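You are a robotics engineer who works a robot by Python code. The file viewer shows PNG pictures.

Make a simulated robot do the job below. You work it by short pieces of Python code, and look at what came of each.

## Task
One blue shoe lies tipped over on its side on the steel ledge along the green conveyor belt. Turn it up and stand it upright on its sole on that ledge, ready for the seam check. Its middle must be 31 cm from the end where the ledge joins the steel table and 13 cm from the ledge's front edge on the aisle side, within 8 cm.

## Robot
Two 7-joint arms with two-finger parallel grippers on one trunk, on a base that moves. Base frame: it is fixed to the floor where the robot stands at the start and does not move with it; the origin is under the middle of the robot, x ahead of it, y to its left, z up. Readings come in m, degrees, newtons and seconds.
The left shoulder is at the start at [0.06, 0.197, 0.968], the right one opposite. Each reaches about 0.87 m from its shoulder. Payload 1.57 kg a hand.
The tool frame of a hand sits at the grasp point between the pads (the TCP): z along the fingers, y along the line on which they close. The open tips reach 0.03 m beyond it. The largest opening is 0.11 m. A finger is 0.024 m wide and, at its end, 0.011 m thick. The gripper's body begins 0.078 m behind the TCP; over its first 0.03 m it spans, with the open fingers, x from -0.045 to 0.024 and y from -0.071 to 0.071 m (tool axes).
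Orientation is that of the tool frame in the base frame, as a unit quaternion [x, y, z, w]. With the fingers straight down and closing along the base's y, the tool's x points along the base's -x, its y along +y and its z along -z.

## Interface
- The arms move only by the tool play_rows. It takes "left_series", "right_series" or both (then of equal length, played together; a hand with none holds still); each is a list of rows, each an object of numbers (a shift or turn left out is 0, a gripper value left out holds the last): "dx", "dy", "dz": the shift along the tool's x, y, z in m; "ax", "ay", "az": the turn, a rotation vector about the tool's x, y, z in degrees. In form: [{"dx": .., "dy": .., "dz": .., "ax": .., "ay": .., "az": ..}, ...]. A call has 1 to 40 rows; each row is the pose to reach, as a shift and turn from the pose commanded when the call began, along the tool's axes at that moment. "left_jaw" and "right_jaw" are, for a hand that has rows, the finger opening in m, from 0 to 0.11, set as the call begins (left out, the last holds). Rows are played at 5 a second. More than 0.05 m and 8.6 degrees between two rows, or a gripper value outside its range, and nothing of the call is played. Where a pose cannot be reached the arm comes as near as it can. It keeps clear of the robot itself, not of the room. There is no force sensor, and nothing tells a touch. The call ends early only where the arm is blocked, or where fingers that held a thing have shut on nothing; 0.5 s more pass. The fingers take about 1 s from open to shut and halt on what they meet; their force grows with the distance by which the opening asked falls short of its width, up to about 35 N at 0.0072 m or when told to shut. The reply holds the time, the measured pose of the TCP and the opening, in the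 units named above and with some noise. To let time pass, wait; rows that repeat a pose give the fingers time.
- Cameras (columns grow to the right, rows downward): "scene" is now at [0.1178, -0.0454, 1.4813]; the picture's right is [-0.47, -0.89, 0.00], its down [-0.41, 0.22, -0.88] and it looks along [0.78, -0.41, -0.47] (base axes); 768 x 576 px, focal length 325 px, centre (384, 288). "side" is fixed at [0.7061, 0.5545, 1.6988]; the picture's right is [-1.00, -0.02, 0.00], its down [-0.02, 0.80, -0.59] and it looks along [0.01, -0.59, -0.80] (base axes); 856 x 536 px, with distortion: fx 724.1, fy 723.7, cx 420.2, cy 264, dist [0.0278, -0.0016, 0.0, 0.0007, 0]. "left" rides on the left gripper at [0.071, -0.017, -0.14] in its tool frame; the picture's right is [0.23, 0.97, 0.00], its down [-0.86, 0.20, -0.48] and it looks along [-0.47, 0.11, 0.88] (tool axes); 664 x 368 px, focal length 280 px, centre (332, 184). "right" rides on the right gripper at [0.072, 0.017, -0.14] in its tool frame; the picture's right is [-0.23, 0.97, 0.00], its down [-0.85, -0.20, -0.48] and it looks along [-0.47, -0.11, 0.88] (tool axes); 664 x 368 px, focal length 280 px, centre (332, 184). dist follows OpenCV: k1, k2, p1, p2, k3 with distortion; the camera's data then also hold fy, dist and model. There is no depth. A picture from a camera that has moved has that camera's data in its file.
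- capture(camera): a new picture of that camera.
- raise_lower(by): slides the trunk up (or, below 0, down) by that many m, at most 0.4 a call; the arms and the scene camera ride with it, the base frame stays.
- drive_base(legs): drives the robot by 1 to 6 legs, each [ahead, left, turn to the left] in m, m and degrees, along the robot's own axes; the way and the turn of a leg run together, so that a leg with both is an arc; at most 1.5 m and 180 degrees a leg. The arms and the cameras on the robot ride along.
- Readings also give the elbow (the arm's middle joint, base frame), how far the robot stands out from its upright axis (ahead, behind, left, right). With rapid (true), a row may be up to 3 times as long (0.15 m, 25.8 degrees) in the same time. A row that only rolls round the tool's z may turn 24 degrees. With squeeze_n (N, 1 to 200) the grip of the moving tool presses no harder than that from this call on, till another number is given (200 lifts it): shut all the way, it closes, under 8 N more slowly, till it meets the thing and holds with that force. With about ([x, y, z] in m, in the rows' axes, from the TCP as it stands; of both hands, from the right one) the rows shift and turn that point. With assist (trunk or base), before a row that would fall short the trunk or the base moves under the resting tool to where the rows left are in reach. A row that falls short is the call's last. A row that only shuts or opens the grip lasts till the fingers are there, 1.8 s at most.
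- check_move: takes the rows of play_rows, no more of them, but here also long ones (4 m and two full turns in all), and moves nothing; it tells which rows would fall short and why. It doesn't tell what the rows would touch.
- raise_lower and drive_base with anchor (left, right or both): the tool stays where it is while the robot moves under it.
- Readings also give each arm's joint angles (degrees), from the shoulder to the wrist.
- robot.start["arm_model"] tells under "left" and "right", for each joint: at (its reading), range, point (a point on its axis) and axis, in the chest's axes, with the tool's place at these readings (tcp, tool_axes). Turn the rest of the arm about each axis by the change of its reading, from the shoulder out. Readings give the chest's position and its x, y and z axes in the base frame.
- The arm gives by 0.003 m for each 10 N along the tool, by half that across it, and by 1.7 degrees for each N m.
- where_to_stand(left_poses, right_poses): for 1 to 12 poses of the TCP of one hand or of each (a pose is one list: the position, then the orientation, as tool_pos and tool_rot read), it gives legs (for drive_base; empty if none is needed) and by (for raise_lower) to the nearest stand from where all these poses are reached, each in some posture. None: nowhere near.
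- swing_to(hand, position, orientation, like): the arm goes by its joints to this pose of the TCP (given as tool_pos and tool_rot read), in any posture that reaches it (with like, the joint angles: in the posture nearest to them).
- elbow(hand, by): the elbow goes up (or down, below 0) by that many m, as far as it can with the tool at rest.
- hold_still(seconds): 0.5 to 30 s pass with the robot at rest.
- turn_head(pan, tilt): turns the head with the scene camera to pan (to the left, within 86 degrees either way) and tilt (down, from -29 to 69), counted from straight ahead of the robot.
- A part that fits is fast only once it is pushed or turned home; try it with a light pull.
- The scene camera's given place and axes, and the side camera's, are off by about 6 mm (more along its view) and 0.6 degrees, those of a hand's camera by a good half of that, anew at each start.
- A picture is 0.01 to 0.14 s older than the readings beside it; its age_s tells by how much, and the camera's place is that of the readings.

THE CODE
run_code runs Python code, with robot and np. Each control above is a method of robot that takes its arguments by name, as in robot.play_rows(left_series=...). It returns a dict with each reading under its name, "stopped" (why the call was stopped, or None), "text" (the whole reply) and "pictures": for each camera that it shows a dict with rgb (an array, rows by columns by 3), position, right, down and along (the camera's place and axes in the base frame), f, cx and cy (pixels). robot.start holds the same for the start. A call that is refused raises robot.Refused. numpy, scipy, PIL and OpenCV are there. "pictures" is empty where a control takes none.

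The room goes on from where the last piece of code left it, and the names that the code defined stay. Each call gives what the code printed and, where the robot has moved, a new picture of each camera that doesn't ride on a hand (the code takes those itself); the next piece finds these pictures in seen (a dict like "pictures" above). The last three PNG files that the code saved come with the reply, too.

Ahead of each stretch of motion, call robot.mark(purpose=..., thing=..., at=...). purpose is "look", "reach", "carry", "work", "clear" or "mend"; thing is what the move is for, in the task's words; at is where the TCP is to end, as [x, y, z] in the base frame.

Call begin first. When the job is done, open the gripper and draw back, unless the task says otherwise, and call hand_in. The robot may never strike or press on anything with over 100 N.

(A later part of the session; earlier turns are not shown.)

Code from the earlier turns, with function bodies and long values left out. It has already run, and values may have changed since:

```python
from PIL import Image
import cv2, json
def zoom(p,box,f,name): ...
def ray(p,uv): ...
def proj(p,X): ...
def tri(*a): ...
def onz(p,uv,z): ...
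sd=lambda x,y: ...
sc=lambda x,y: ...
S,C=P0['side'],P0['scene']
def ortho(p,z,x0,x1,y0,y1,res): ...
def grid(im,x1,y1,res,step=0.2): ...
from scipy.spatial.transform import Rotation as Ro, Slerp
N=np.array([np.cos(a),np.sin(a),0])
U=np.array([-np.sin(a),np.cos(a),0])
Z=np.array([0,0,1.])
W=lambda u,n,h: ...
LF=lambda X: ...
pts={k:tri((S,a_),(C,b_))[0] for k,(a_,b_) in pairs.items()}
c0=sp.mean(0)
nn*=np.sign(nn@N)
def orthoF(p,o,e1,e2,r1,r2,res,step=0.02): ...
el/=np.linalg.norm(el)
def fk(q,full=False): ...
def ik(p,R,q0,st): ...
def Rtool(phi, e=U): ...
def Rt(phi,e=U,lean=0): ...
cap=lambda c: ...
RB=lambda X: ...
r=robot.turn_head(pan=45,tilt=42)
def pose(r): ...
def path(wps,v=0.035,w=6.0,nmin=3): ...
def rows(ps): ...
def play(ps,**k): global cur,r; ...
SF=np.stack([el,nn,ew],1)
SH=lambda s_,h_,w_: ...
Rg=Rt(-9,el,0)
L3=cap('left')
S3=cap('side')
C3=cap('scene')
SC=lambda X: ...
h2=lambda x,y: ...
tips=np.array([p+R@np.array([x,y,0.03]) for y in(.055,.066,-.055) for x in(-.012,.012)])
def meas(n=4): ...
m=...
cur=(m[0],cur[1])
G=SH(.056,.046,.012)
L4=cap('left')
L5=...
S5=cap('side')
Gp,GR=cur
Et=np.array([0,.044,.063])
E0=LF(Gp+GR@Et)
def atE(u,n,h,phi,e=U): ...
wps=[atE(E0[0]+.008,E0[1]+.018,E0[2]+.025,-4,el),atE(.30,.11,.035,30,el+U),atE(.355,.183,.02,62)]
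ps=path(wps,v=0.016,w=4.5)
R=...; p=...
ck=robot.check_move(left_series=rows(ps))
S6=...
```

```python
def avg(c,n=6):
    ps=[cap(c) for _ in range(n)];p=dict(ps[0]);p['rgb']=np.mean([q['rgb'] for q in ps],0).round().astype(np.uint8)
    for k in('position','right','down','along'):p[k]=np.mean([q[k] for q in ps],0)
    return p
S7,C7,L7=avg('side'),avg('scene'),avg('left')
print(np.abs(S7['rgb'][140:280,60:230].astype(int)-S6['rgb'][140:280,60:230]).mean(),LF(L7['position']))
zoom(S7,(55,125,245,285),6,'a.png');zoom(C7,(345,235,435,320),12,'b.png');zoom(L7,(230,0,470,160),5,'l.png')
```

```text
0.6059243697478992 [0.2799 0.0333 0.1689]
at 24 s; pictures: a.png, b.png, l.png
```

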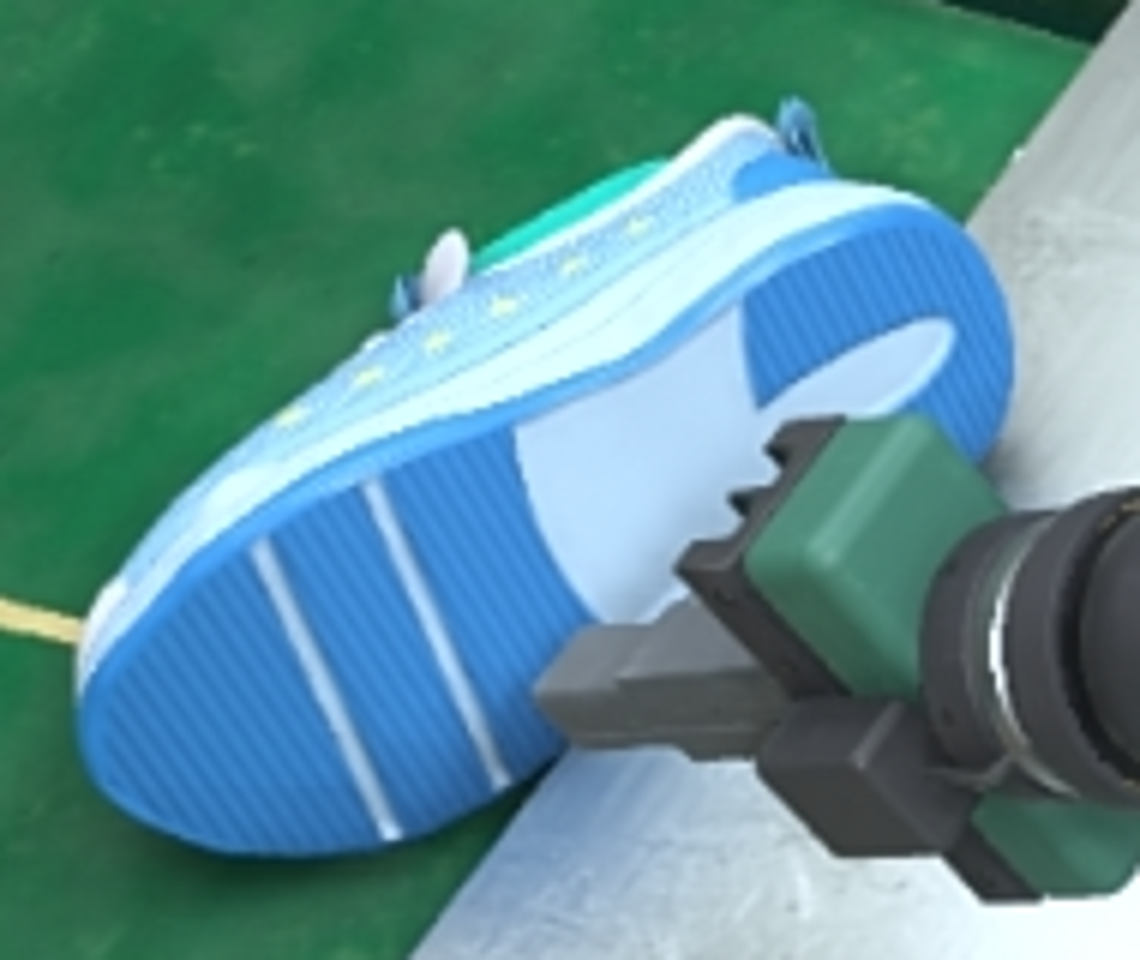

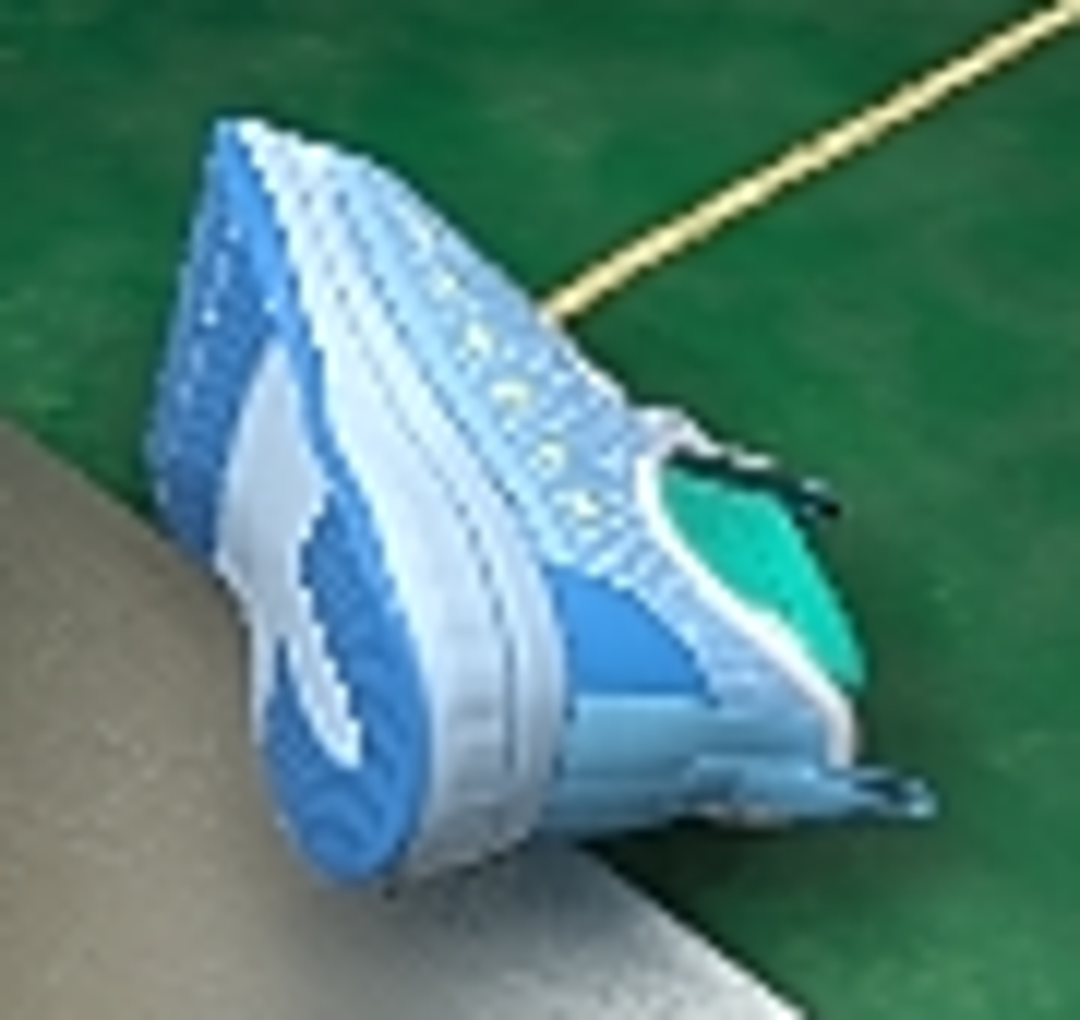

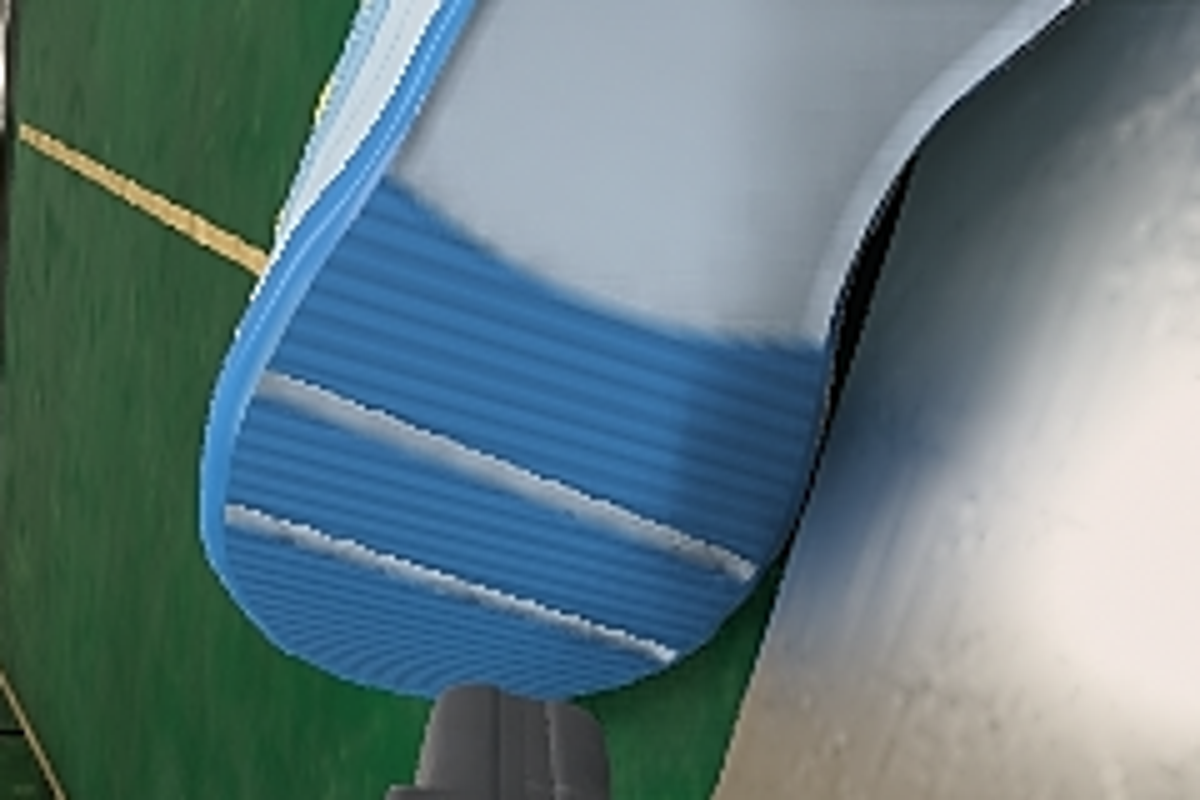

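```python
s7=lambda x,y:(S7,(55+x/6-.5,125+y/6-.5));c7=lambda x,y:(C7,(345+x/12-.5,235+y/12-.5));l7=lambda x,y:(L7,(230+x/5-.5,y/5-.5))
M={k:SC(v) for k,v in pts.items() if k not in('yellow end','ledge corner tunnel')}
M.update(st1=np.array([.0551,.0515,.0433]),st2=np.array([.0344,.0525,.0408]),st3=np.array([.0152,.0555,.0378]),st4=np.array([-.0033,.0588,.0348]),st5=np.array([-.0244,.0626,.032]),tab=np.array([.0011,.1536,-.0019]))
obs={'line1 top':[s7(258,540),l7(225,514)],'line1 bot':[s7(394,838),l7(676,657)],'line2 top':[s7(369,480),l7(262,380)],'line2 bot':[s7(503,788),l7(755,573)],
'slot end':[s7(953,328),c7(352,762)],'arch front top':[s7(515,427),l7(386,177),c7(280,343)],'arch front bot':[l7(826,346),c7(218,560)],'arch rear top':[s7(743,295),c7(328,480)],
'st1':[s7(289,414),c7(420,240)],'st2':[s7(367,377),c7(447,286)],'st3':[s7(436,341),c7(476,342)],'st4':[s7(502,305),c7(511,397)],'st5':[s7(571,265),c7(546,456)],'tab':[s7(402,277),c7(832,500)],'heel tab':[s7(792,100),c7(928,797)]}
for k,o in obs.items():
    X,e=tri(*o);print(k,M[k],LF(X),np.round(max(e),4))
def fit(obs,M):
    A=np.array([M[k] for k in obs]);B=np.array([tri(*o)[0] for o in obs.values()])
    R=Ro.align_vectors(B-B.mean(0),(A-A.mean(0))@SF.T)[0].as_matrix()@SF
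    t=B.mean(0)-R@A.mean(0);print('res',np.linalg.norm(A@R.T+t-B,axis=1));return t,R
c1,SF1=fit(obs,M);B3=np.stack([U,N,Z],1)
print(LF(c1));print(B3.T@SF1)
print('belt far',LF(tri((C7,(487,205)),(C,(289,256)),l7(22,131))[0]),'near',LF(tri((S,(140,250)),(L5,h2(190,456)),(C3,(362,279)))[0]))
print('ledge corner back',LF(tri((S,sd(277,150)),(C3,(260+896/5-.5,230+554/5-.5)))[0]),'front',LF(tri((S,sd(745,277)),(C3,(260+566/5-.5,230+840/5-.5)))[0]))
for z in(.797,.807):print([LF(onz(L7,l7(*u)[1],z)) for u in[(910,175),(712,795)]],LF(onz(S,(100,317),z)))
```

```text
line1 top [0.0847 0.0032 0.0494] [0.3423 0.2708 0.0869] 0.0027
line1 bot [ 0.0992  0.0039 -0.045 ] [ 0.3585  0.2568 -0.0064] 0.0029
line2 top [ 0.0554 -0.0003  0.0505] [0.3171 0.2564 0.0884] 0.0021
line2 bot [ 0.0701 -0.0003 -0.0463] [ 0.3352  0.2398 -0.0057] 0.0025
slot end [-0.0887  0.0028 -0.0062] [0.1921 0.1759 0.0485] 0.0023
arch front top [0.0203 0.0008 0.0396] [0.2852 0.237  0.0813] 0.003
arch front bot [ 0.0234  0.0023 -0.0344] [0.2946 0.2193 0.0121] 0.0026
arch rear top [-0.0418 -0.002   0.037 ] [0.231  0.2038 0.0899] 0.0012
st1 [0.0551 0.0515 0.0433] [0.2977 0.2946 0.0774] 0.0031
st2 [0.0344 0.0525 0.0408] [0.2793 0.2859 0.0766] 0.002
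st3 [0.0152 0.0555 0.0378] [0.2609 0.2787 0.0738] 0.0024
st4 [-0.0033  0.0588  0.0348] [0.2423 0.2726 0.0709] 0.0023
st5 [-0.0244  0.0626  0.032 ] [0.2225 0.2653 0.0688] 0.0026
tab [ 0.0011  0.1536 -0.0019] [0.2047 0.3492 0.0172] 0.0018
heel tab [-0.1071  0.1269 -0.0034] [0.1119 0.2809 0.0236] 0.0016
res [0.0032 0.0014 0.0061 0.0024 0.0025 0.0045 0.0042 0.0044 0.0031 0.0035
 0.0032 0.0022 0.0028 0.0036 0.0078]
[0.2713 0.217  0.0472]
[[ 0.8887 -0.458  -0.0201]
 [ 0.4516  0.8673  0.2093]
 [-0.0784 -0.1951  0.9776]]
belt far [ 0.3264  0.9363 -0.0047] near [ 0.3233  0.2423 -0.0072]
ledge corner back [0.0012 0.2256 0.0008] front [-0.0009 -0.001  -0.0015]
[array([ 0.2672,  0.2341, -0.01  ]), array([ 0.3803,  0.2332, -0.01  ])] [ 0.4468  0.2346 -0.01  ]
[array([0.2679, 0.2229, 0.    ]), array([0.3746, 0.2221, 0.    ])] [0.451  0.2275 0.    ]
at 24 s; pictures: none, as the robot has not moved
```

```python
SH1=lambda *v:c1+SF1@np.array(v)
SC1=lambda X:(np.asarray(X)-c1)@SF1
ax=SF1[:,0]
sg=1 if (Ro.from_rotvec(ax*0.5).apply(SF1[:,1]))[2]>0 else -1
def tipPose(roll,press,phi,g,piv=(.05,.008,-.048),con=(.05,.021,.050)):
    Rr_=Ro.from_rotvec(sg*ax*np.radians(roll));Pv=SH1(*piv)
    X=Pv+Rr_.apply(SH1(*con)-Pv);nm=Rr_.apply(SF1@np.array([0,np.sin(.17),np.cos(.17)]))
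    R=Rt(phi);X=X+nm*(0.012*abs(R[:,0]@nm)-press)
    return X-R@np.array([0,-g/2,.03]),R
def fingers(p,R,g):
    return np.array([p+R@np.array([x,y,.03]) for y in(-g/2,g/2,g/2+.011) for x in(-.012,.012)])
pre=tipPose(0,-.014,38,.07)
via=(pre[0]-0.04*N+0.015*U+0.012*Z,Rt(45))
ps=path([via,pre],v=0.02,w=5)
for p,R in ps:
    f=fingers(p,R,.07);print(SC1(f[0])[1:],SC1(f[3])[1:],LF(f)[:,2].min().round(3))
ck=robot.check_move(left_series=rows(ps+[tipPose(0,.008,38,.07)]));print(ck['text'])
for ro,phi,g in[(0,38,.07),(20,39,.07),(40,40,.07),(40,40,.04),(60,42,.04),(76,44,.04)]:
    f=fingers(*tipPose(ro,.008,phi,g),g);print(ro,LF(f[:2].mean(0)),LF(f)[:,2].min())
```

```text
[-0.0704  0.0567] [-0.0786 -0.0092] 0.042
[-0.0597  0.0651] [-0.0721  0.0009] 0.051
[-0.0454  0.0713] [-0.0624  0.0096] 0.059
[-0.0289  0.0733] [-0.0506  0.0147] 0.062
[-0.0115  0.0724] [-0.0362  0.016 ] 0.061
[0.0055 0.0688] [-0.0215  0.0143] 0.057
[0.0181 0.0647] [-0.0104  0.0115] 0.052
every row is in reach
0 [0.3058 0.2659 0.0817] 0.031788811030299735
20 [0.3204 0.2379 0.086 ] 0.0350659729177214
40 [0.3345 0.2094 0.0815] 0.029457863490213065
40 [0.3345 0.2094 0.0815] 0.04874149178080922
60 [0.3464 0.1833 0.0659] 0.031770710994932894
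76 [0.3532 0.1666 0.0464] 0.011005329732703295
at 24 s; pictures: scene, side
```

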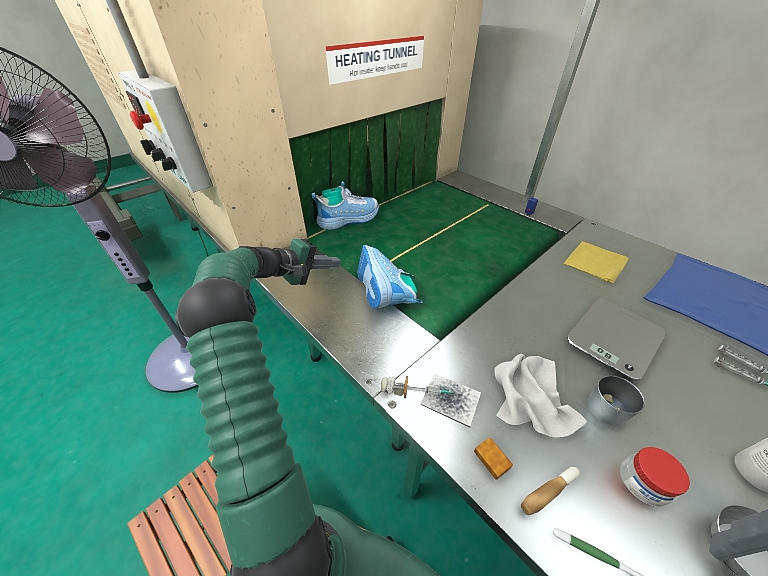

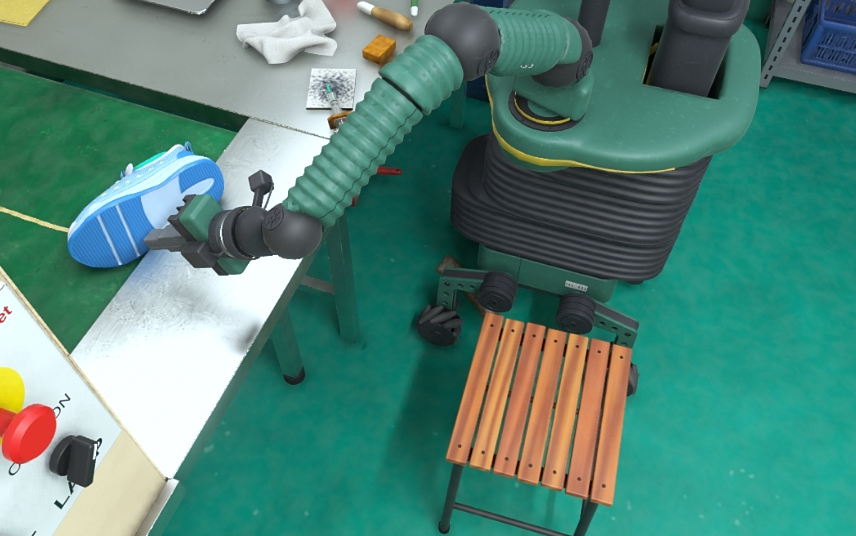

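```python
robot.mark(purpose='mend',thing='blue shoe',at=pre[0].round(3).tolist())
play(ps,left_jaw=0.07)
S8,C8,L8=avg('side'),avg('scene'),avg('left')
def marks(p,Xs,box,f,name):
    im=np.array(Image.fromarray(p['rgb']).crop(box).resize(((box[2]-box[0])*f,(box[3]-box[1])*f),Image.BICUBIC))
    for uv in proj(p,Xs): cv2.circle(im,tuple(int(v) for v in (uv+.5-box[:2])*f),3,(255,0,0),-1)
    Image.fromarray(im).save(name)
Xs=np.vstack([fingers(*pose(r),.07),[SH1(*M[k]) for k in M],SH1(.05,.021,.05)])
marks(L8,Xs,(130,0,530,280),3,'l.png');marks(S8,Xs,(55,105,245,285),6,'a.png');marks(C8,Xs,(325,215,435,320),10,'b.png')
```

```text
stopped None tcp [0.3032 0.2283 0.1035] err [ 0.0005 -0.0007 -0.0007] 0.42 w 0.0698 [47.0, 51.9, -7.8, 49.8, 41.9, 59.7, 21.6] [0.3936, -0.5775, 0.9669]
at 26 s; pictures: scene, side, l.png, a.png, b.png
```

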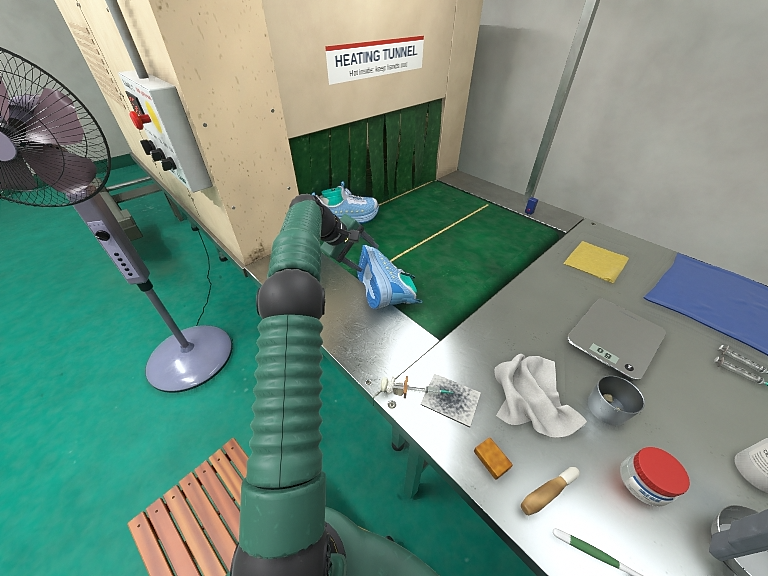

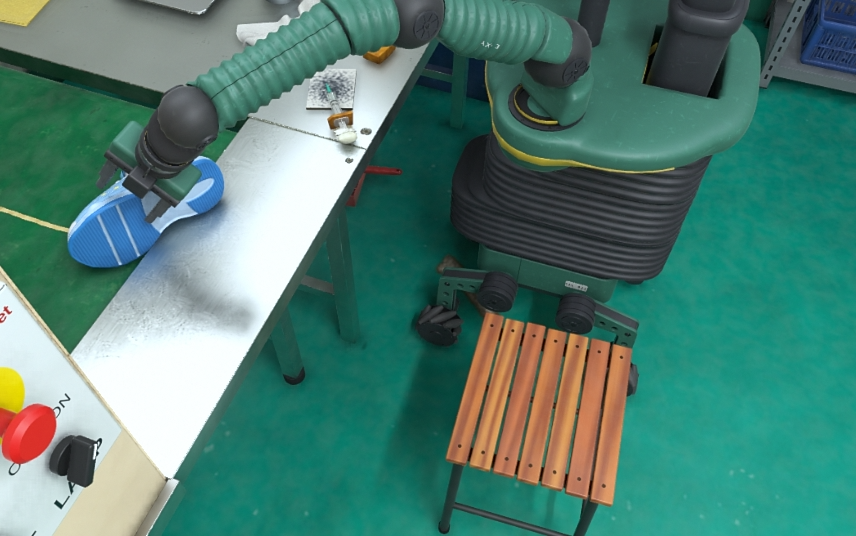

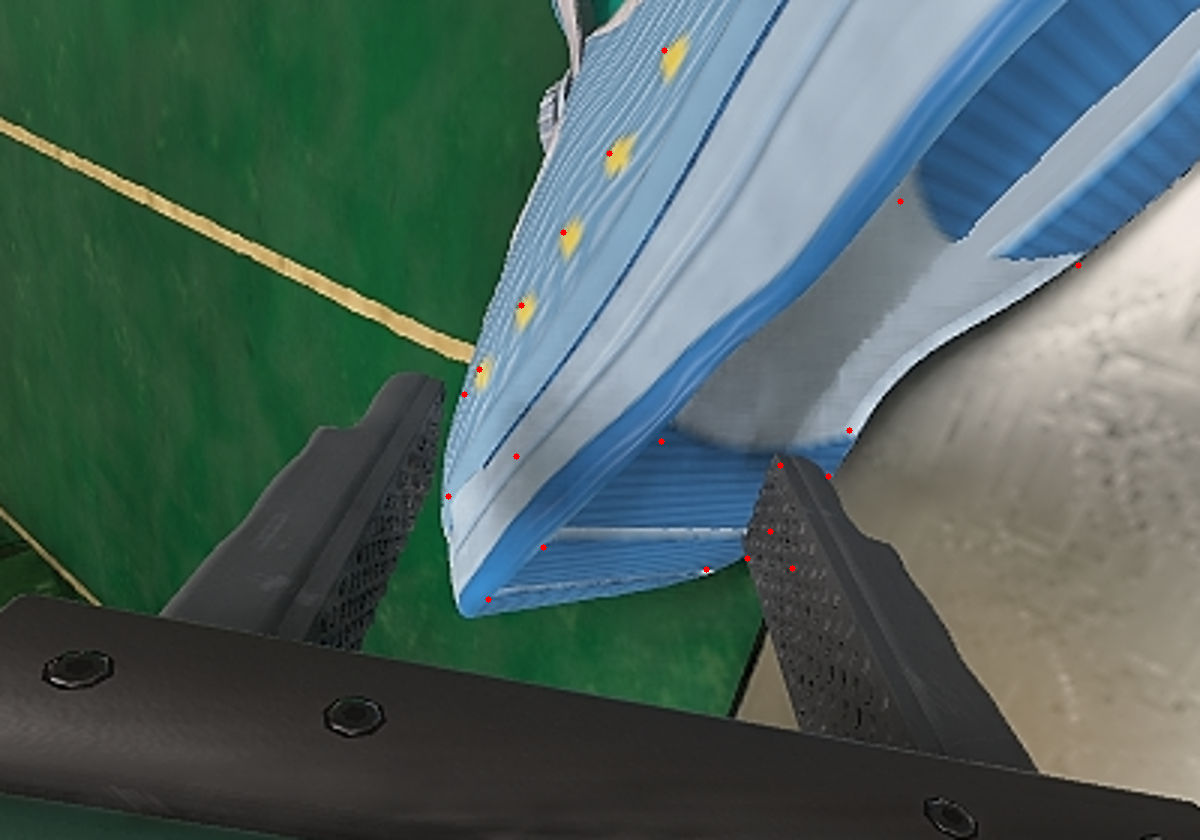

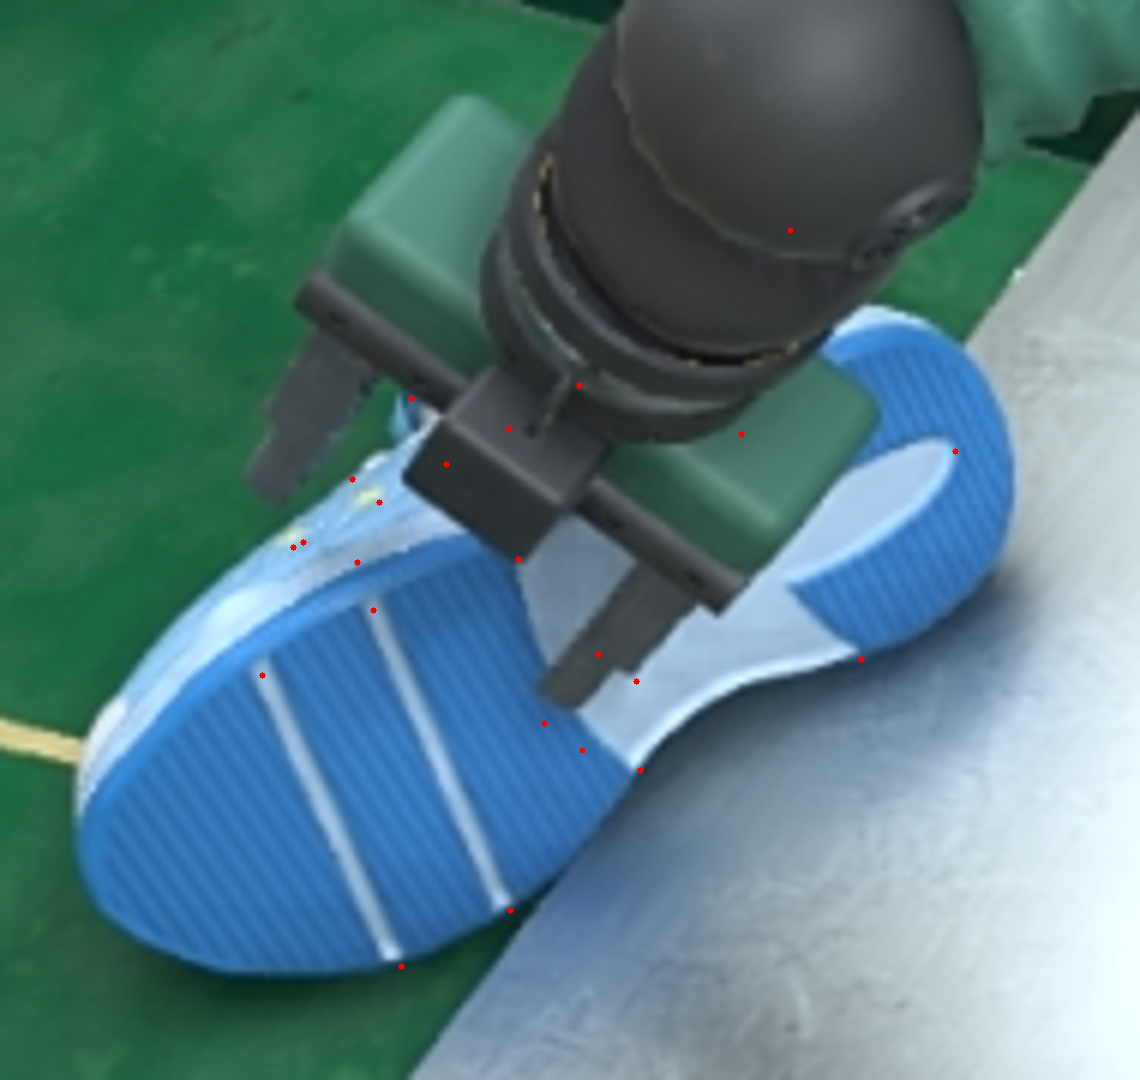

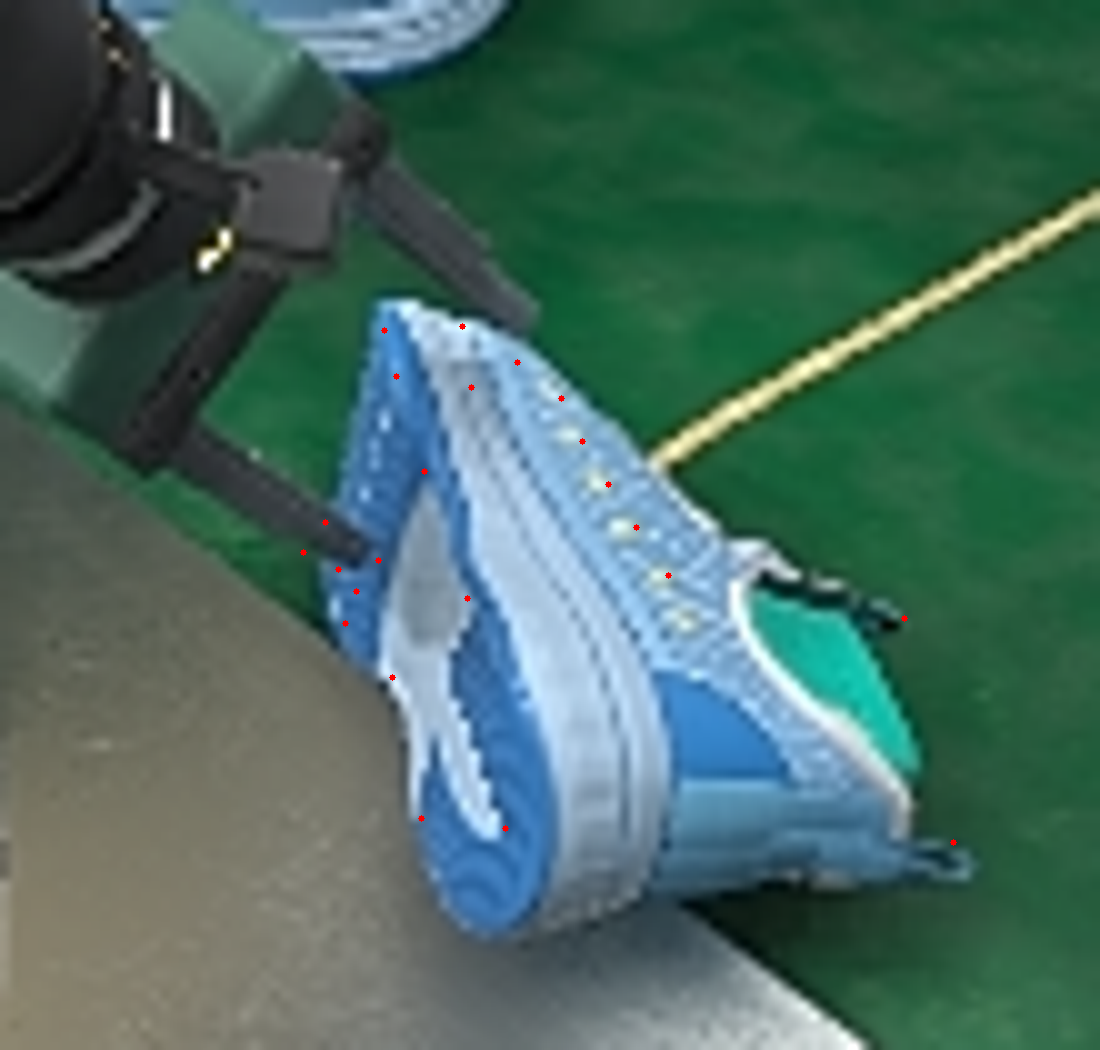

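```python
l8=lambda x,y:(L8,(130+x/3-.5,y/3-.5));s8=lambda x,y:(S8,(55+x/6-.5,105+y/6-.5));c8=lambda x,y:(C8,(325+x/10-.5,215+y/10-.5))
for k,o in {'st1':[l8(484,374),s8(289,534),c8(550,395)],'st2':[l8(525,313),s8(367,497),c8(571,436)],'line2top':[l8(556,531),s8(369,600),c8(396,372)],'line1top':[l8(497,594),s8(258,660),c8(382,330)],'archfronttop':[l8(675,427),s8(515,547),c8(432,484)],
 'line1bot':[l8(708,571),s8(394,958)],'archfrontbot':[l8(853,438),s8(634,768),c8(380,667)],'archrearbot':[l8(1084,252),s8(858,652),c8(418,815)],
 'far+x':[l8(443,381),s8(322,455),c8(530,329)],'near+x':[l8(777,453),s8(580,640),c8(375,545)],'near+x outer':[l8(828,472),s8(615,660),c8(358,570)]}.items():
    X,e=tri(*o);print(k,SC1(X),np.round(e,4),'LS',SC1(tri(*o[:2])[0]),'SC',SC1(tri(*o[-2:])[0]))
print(SC1(fingers(*pose(r),.07)))
zoom(S8,(85,150,175,235),12,'a.png');zoom(L8,(230,110,310,220),9,'l.png')
```

```text
st1 [0.0556 0.0495 0.0451] [0.0022 0.0033 0.0017] LS [0.0561 0.0518 0.0443] SC [0.0563 0.0492 0.0462]
st2 [0.0353 0.0501 0.0427] [0.0018 0.0026 0.0012] LS [0.0356 0.052  0.042 ] SC [0.0359 0.0501 0.0435]
line2top [0.0535 0.0005 0.0512] [0.0034 0.002  0.0022] LS [0.0537 0.0031 0.0489] SC [ 0.0547 -0.0006  0.053 ]
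line1top [0.0824 0.0028 0.051 ] [0.0023 0.0027 0.0012] LS [0.0825 0.0041 0.0504] SC [0.0829 0.0025 0.0522]
archfronttop [0.0177 0.0032 0.0383] [0.0017 0.003  0.0014] LS [0.0178 0.0028 0.0396] SC [0.0181 0.0041 0.0386]
line1bot [ 0.0987  0.0036 -0.0427] [0.0015 0.0015] LS [ 0.0987  0.0036 -0.0427] SC [ 0.0987  0.0036 -0.0427]
archfrontbot [ 0.0238 -0.0011 -0.0311] [0.0015 0.0014 0.0008] LS [ 0.0239 -0.     -0.032 ] SC [ 0.0247 -0.0013 -0.0308]
archrearbot [-0.0402 -0.0036 -0.0378] [0.0017 0.0013 0.0014] LS [-0.0403 -0.0017 -0.0394] SC [-0.0392 -0.0043 -0.0378]
far+x [0.0405 0.0333 0.0717] [0.0037 0.0011 0.0028] LS [0.0407 0.0359 0.0687] SC [0.0417 0.0327 0.0736]
near+x [ 0.0177 -0.009   0.0155] [0.0031 0.0024 0.0021] LS [ 0.0179 -0.006   0.0131] SC [ 0.0194 -0.0101  0.0164]
near+x outer [ 0.0139 -0.0159  0.0094] [0.0033 0.0028 0.0008] LS [ 0.0139 -0.0149  0.0081] SC [ 0.0157 -0.0153  0.0099]
[[ 0.0604  0.0191  0.0643]
 [ 0.0391  0.03    0.0646]
 [ 0.0394 -0.0205  0.0105]
 [ 0.018  -0.0095  0.0109]
 [ 0.0361 -0.0267  0.0021]
 [ 0.0147 -0.0158  0.0024]]
at 26 s; pictures: a.png, l.png
```

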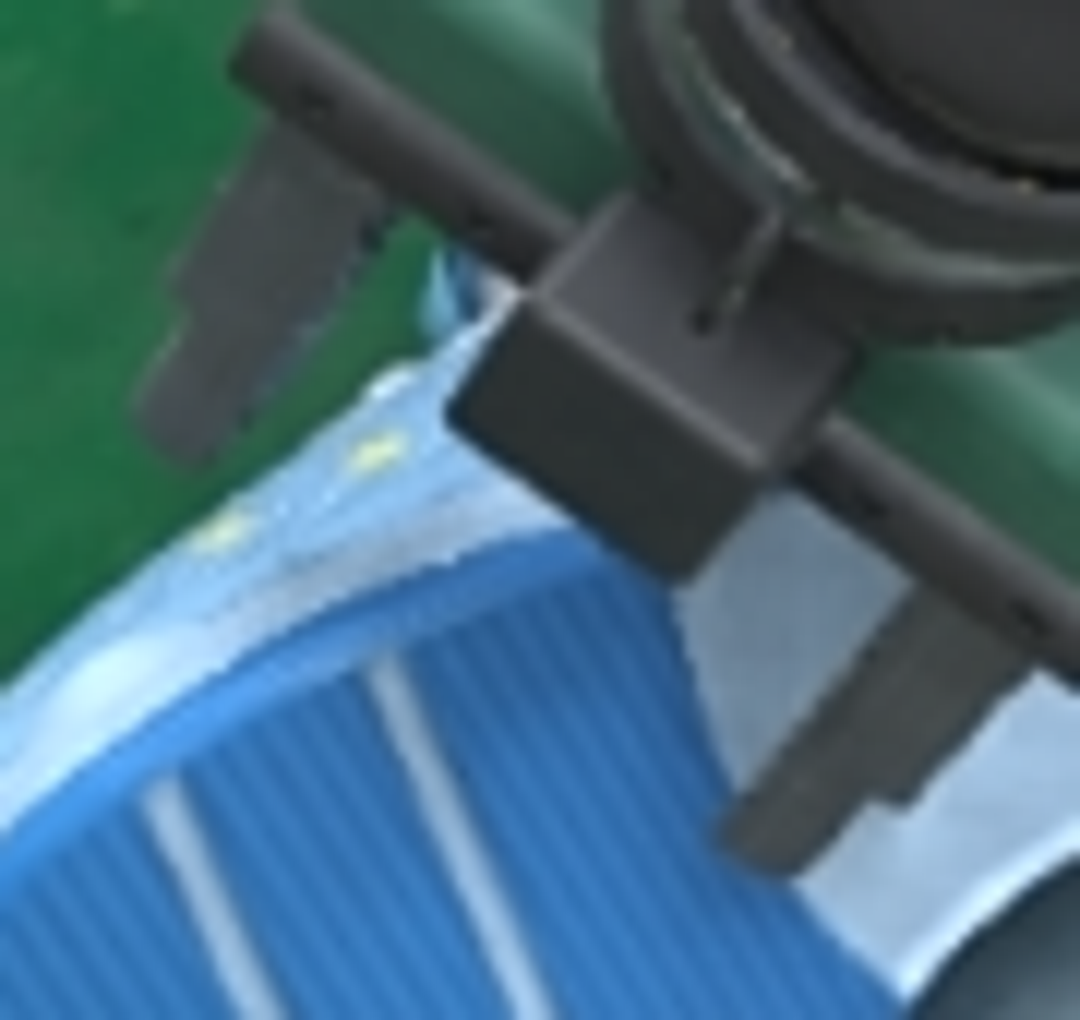

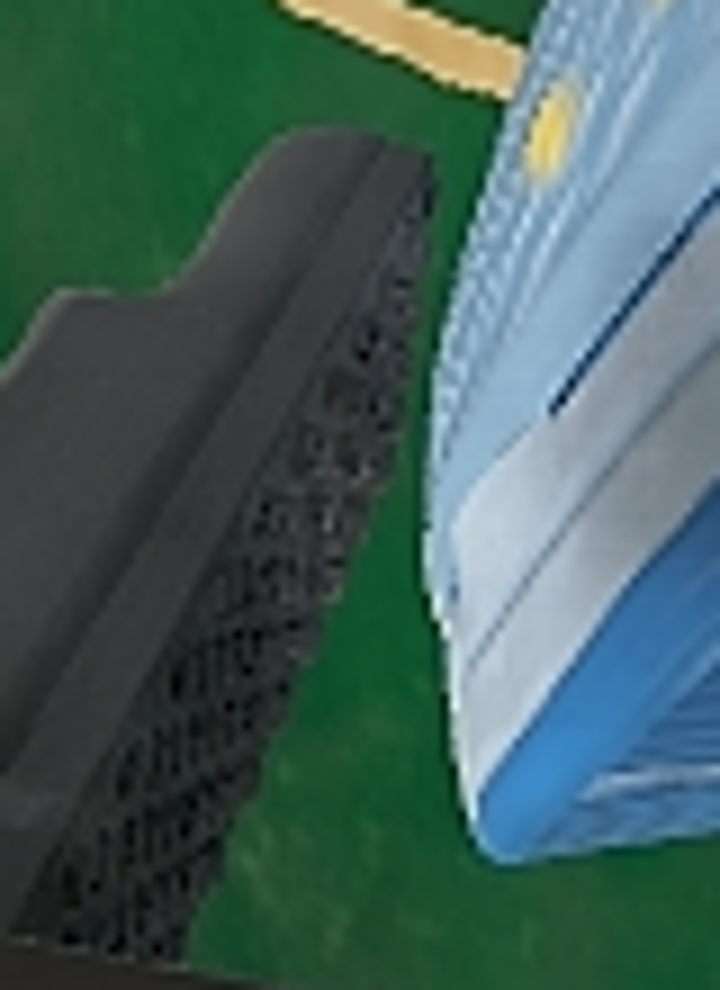

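```python
OFF=SF1@np.array([0,-.002,-.003])
def TP(*a,**k):
    p,R=tipPose(*a,**k);return p+OFF,R
ps=[TP(0,-.007,38,.07),TP(0,-.001,38,.07),TP(0,.004,38,.07),TP(1,.007,38,.07)]+[TP(a_,.008,38+a_/20,.07) for a_ in(4,8,13,19,25,31,36,40)]
robot.mark(purpose='work',thing='blue shoe',at=ps[-1][0].round(3).tolist())
play(ps)
S9,C9,L9=cap('side'),cap('scene'),cap('left')
zoom(L9,(0,0,664,368),2,'l.png');zoom(S9,(55,105,295,325),4,'a.png');zoom(C9,(315,215,435,330),8,'b.png')
```

```text
stopped None tcp [0.3345 0.1627 0.0794] err [ 0.0014 -0.0016 -0.0001] 0.16 w 0.0698 [55.9, 49.1, -4.5, 60.2, 45.9, 57.3, 8.7] [0.3935, -0.5773, 0.9669]
at 29 s; pictures: scene, side, l.png, a.png, b.png
```

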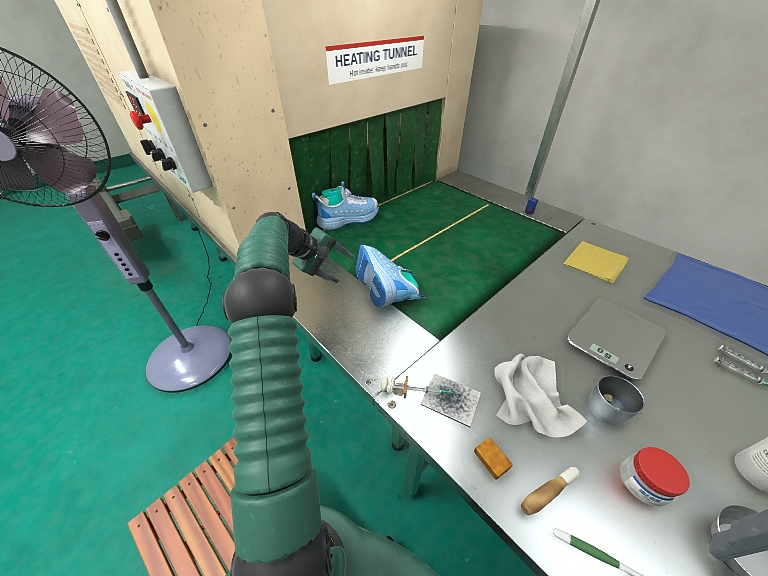

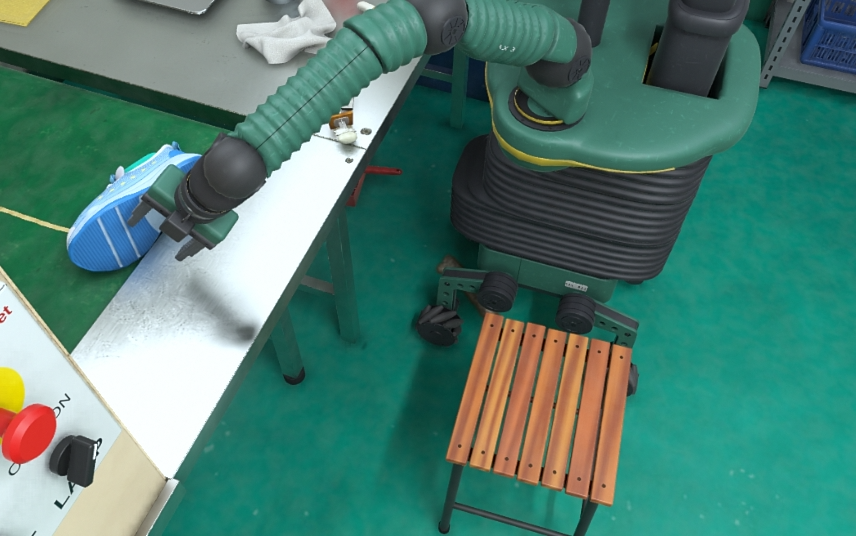

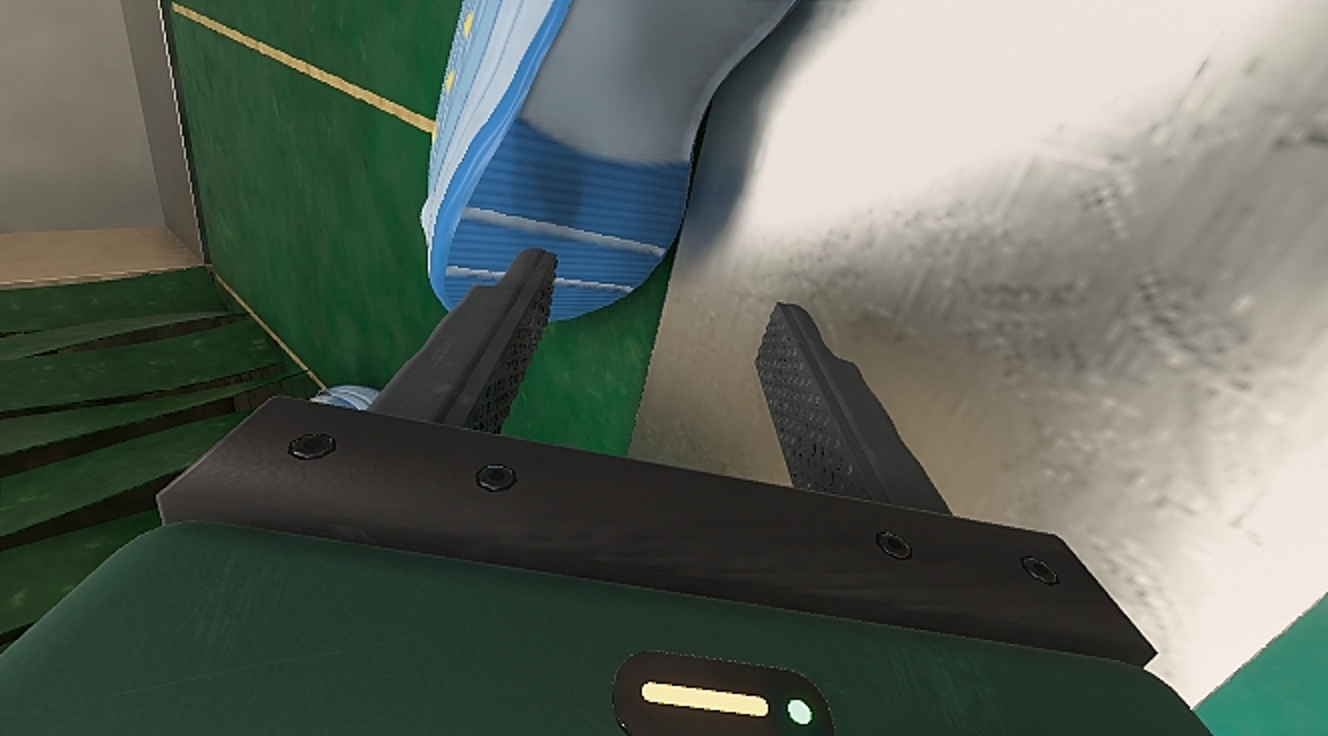

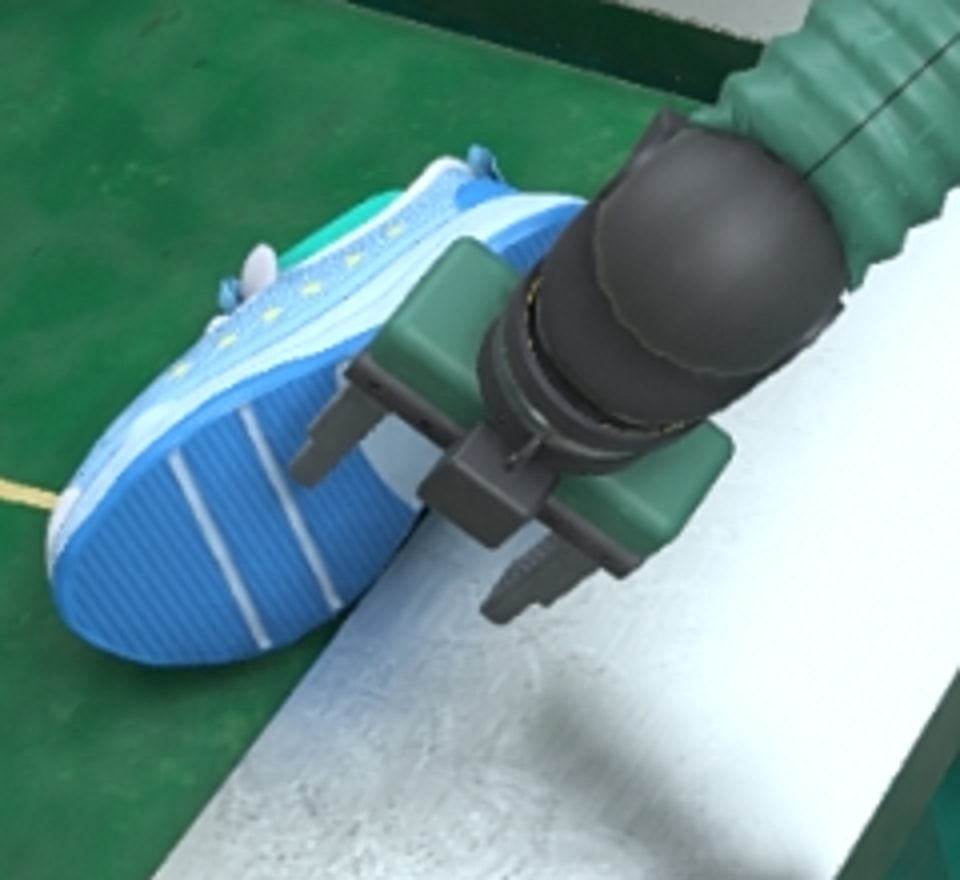

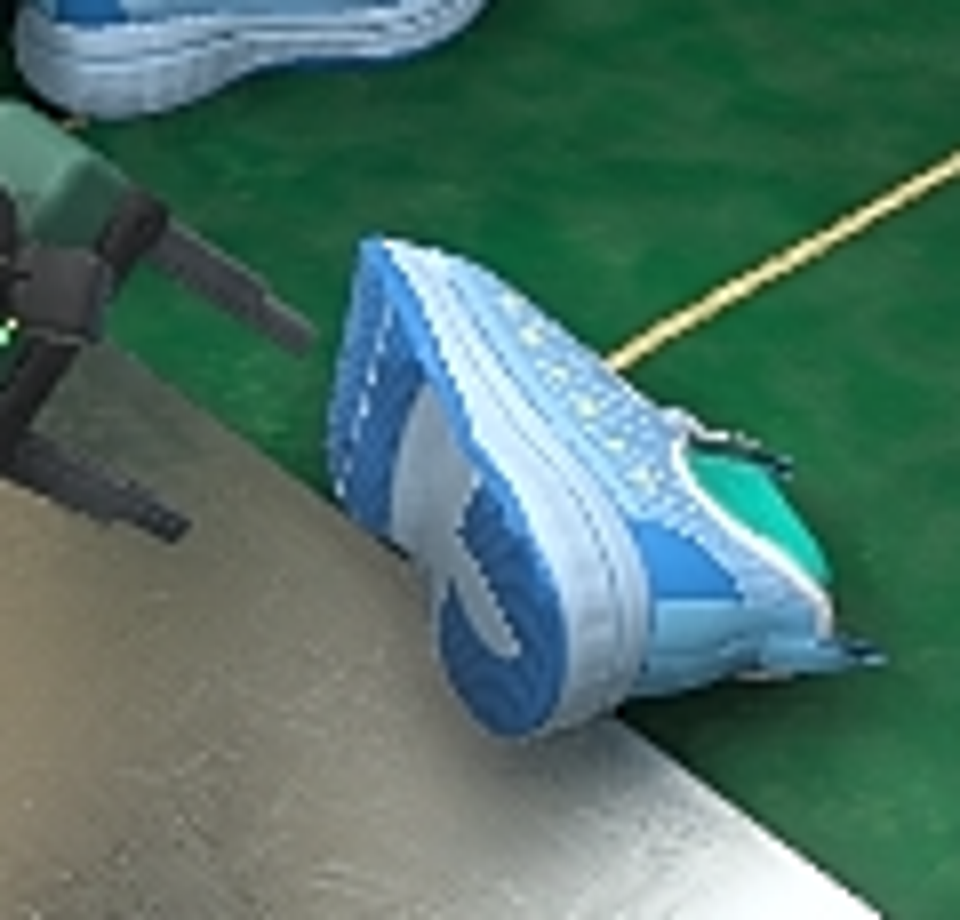

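```python
s9=lambda x,y:(S9,(55+x/4-.5,105+y/4-.5));c9=lambda x,y:(C9,(315+x/8-.5,215+y/8-.5));l9=lambda x,y:(L9,h2(x,y))
obs={'line1 top':[s9(172,452),l9(446,271)],'line1 bot':[s9(265,647),l9(630,289)],'line2 top':[s9(243,408),l9(464,213),c9(390,310)],'line2 bot':[s9(337,609),l9(663,252),c9(338,498)],
'arch front top':[s9(336,366),l9(522,118),c9(425,384)],'arch front bot':[s9(422,509),l9(690,160),c9(392,538)],
'st1':[s9(180,370),c9(512,300)],'st2':[s9(228,341),c9(535,336),l9(450,80)],'st3':[s9(271,315),c9(560,372),l9(467,25)],'st4':[s9(312,289),c9(587,407)],'st5':[s9(353,259),c9(616,442)],'tab':[s9(228,280),c9(788,462)],'heel tab':[s9(478,148),c9(882,657)]}
M['heel tab']=SC1(tri(s7(792,100),c7(928,797))[0])
c1,SF1=fit(obs,M);print(LF(c1));print(B3.T@SF1)
ax=SF1[:,0]
def TP(roll,press,phi,g,lean=6,piv=(.052,.006,-.048),con=(.052,.041,.046)):
    Rr_=Ro.from_rotvec(sg*ax*np.radians(roll));Pv=SH1(*piv)
    v=Rr_.apply(SH1(*con)-Pv);nm=v/np.linalg.norm(v)
    R=Rt(phi,U,lean);X=Pv+v+nm*(0.010*abs(R[:,0]@nm)-press)
    return X-R@np.array([0,-g/2,.03])+OFF,R
g=.082
pre=TP(0,-.013,34,g)
ps=path([(pre[0]+SF1@np.array([0,-.055,.012]),Rt(37,U,3)),(pre[0]+SF1@np.array([0,-.018,.011]),pre[1]),pre,TP(0,.008,34,g)],v=0.016)
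for p,R in ps:
    f=fingers(p-OFF,R,g);print(SC1(f[0])[1:],SC1(f[3])[1:],LF(f)[:,2].min().round(3))
print(robot.check_move(left_series=rows(ps))['text'])
```

```text
res [0.0028 0.0016 0.004  0.002  0.0043 0.0025 0.0033 0.0015 0.0017 0.0006
 0.0017 0.0027 0.0017]
[0.2715 0.2208 0.0477]
[[ 0.9329 -0.3602 -0.0079]
 [ 0.3539  0.9122  0.2062]
 [-0.0671 -0.1952  0.9785]]
[-0.0379  0.0449] [-0.0766 -0.0191] 0.035
[-0.033   0.0569] [-0.0723 -0.0067] 0.047
[-0.0254  0.0677] [-0.0653  0.0046] 0.057
[-0.0147  0.0737] [-0.0552  0.0112] 0.062
[0.0002 0.0742] [-0.0413  0.0125] 0.06
[0.0169 0.0722] [-0.0256  0.0114] 0.056
[0.0319 0.0676] [-0.0109  0.0072] 0.049
[0.0409 0.0587] [-0.0019 -0.0017] 0.039
[0.039  0.0489] [-0.0037 -0.0116] 0.03
[0.0334 0.0401] [-0.0094 -0.0203] 0.022
every row is in reach
at 29 s; pictures: scene, side
```

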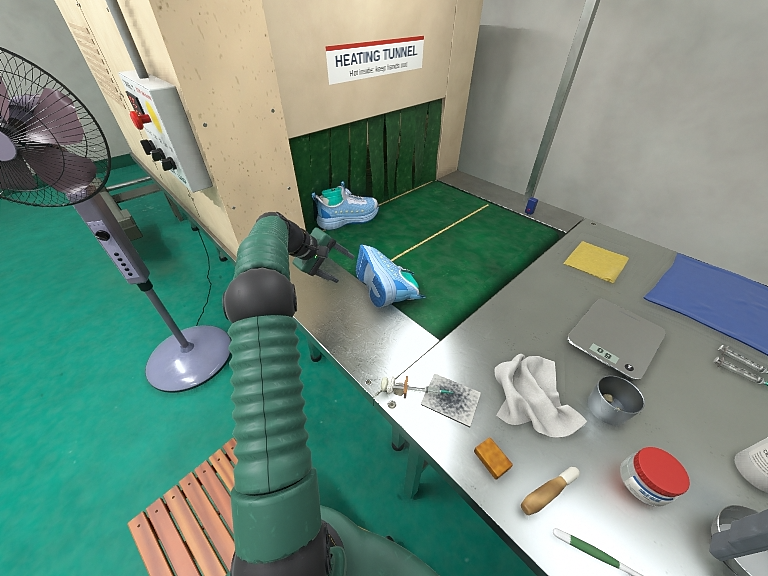

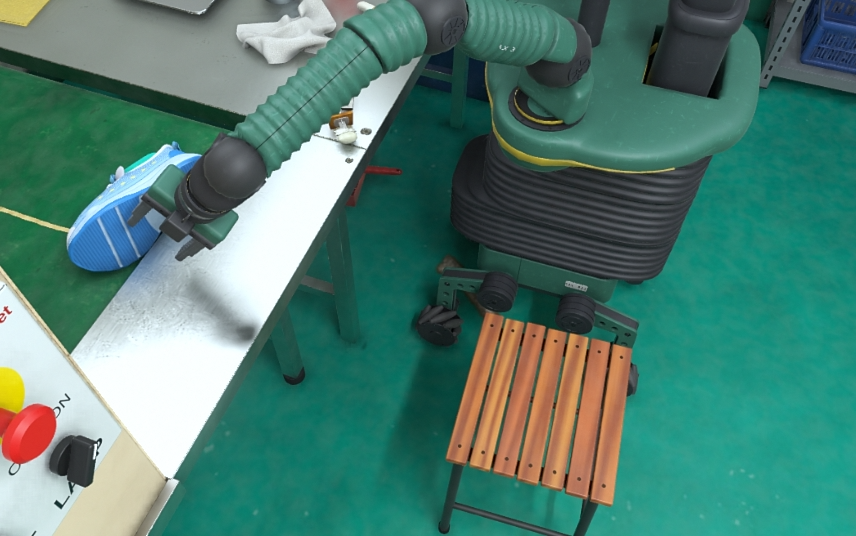

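```python
g=.088
pre=TP(0,-.013,34,g);pre=(pre[0]+SF1@np.array([0,-.003,0]),pre[1])
ps=path([(pre[0]+SF1@np.array([0,-.052,.012]),Rt(37,U,3)),(pre[0]+SF1@np.array([0,-.016,.011]),pre[1]),pre,TP(0,.008,34,g)],v=0.016)
robot.mark(purpose='mend',thing='blue shoe',at=ps[-1][0].round(3).tolist())
play(ps,left_jaw=g)
def give():
    p,R=pose(r);pc,Rc=fk(r['left_joint angles']);A=np.array(r['chest axes']).T
    print('tool-frame err',cur[1].T@(p-cur[0]),Ro.from_matrix(cur[1].T@R).as_rotvec(degrees=True),'fk',cur[1].T@(A@pc+r['chest position']-cur[0]),'w',r['left_width'])
def look():
    global Sx,Cx,Lx
    Sx,Cx,Lx=cap('side'),cap('scene'),cap('left')
    zoom(Lx,(0,0,664,368),2,'l.png');zoom(Sx,(55,105,295,325),4,'a.png');zoom(Cx,(315,215,435,330),8,'b.png')
give();look()
```

```text
stopped None tcp [0.3032 0.2283 0.0747] err [ 0.0011 -0.0009  0.0019] 0.22 w 0.0882 [42.9, 49.9, -9.9, 57.7, 38.3, 50.2, 23.3] [0.3937, -0.5779, 0.9669]
tool-frame err [ 0.0004 -0.0022 -0.0009] [ 0.1722 -0.0431 -0.1345] fk [ 0.0008 -0.0023 -0.0031] w 0.0882
at 31 s; pictures: scene, side, l.png, a.png, b.png
```

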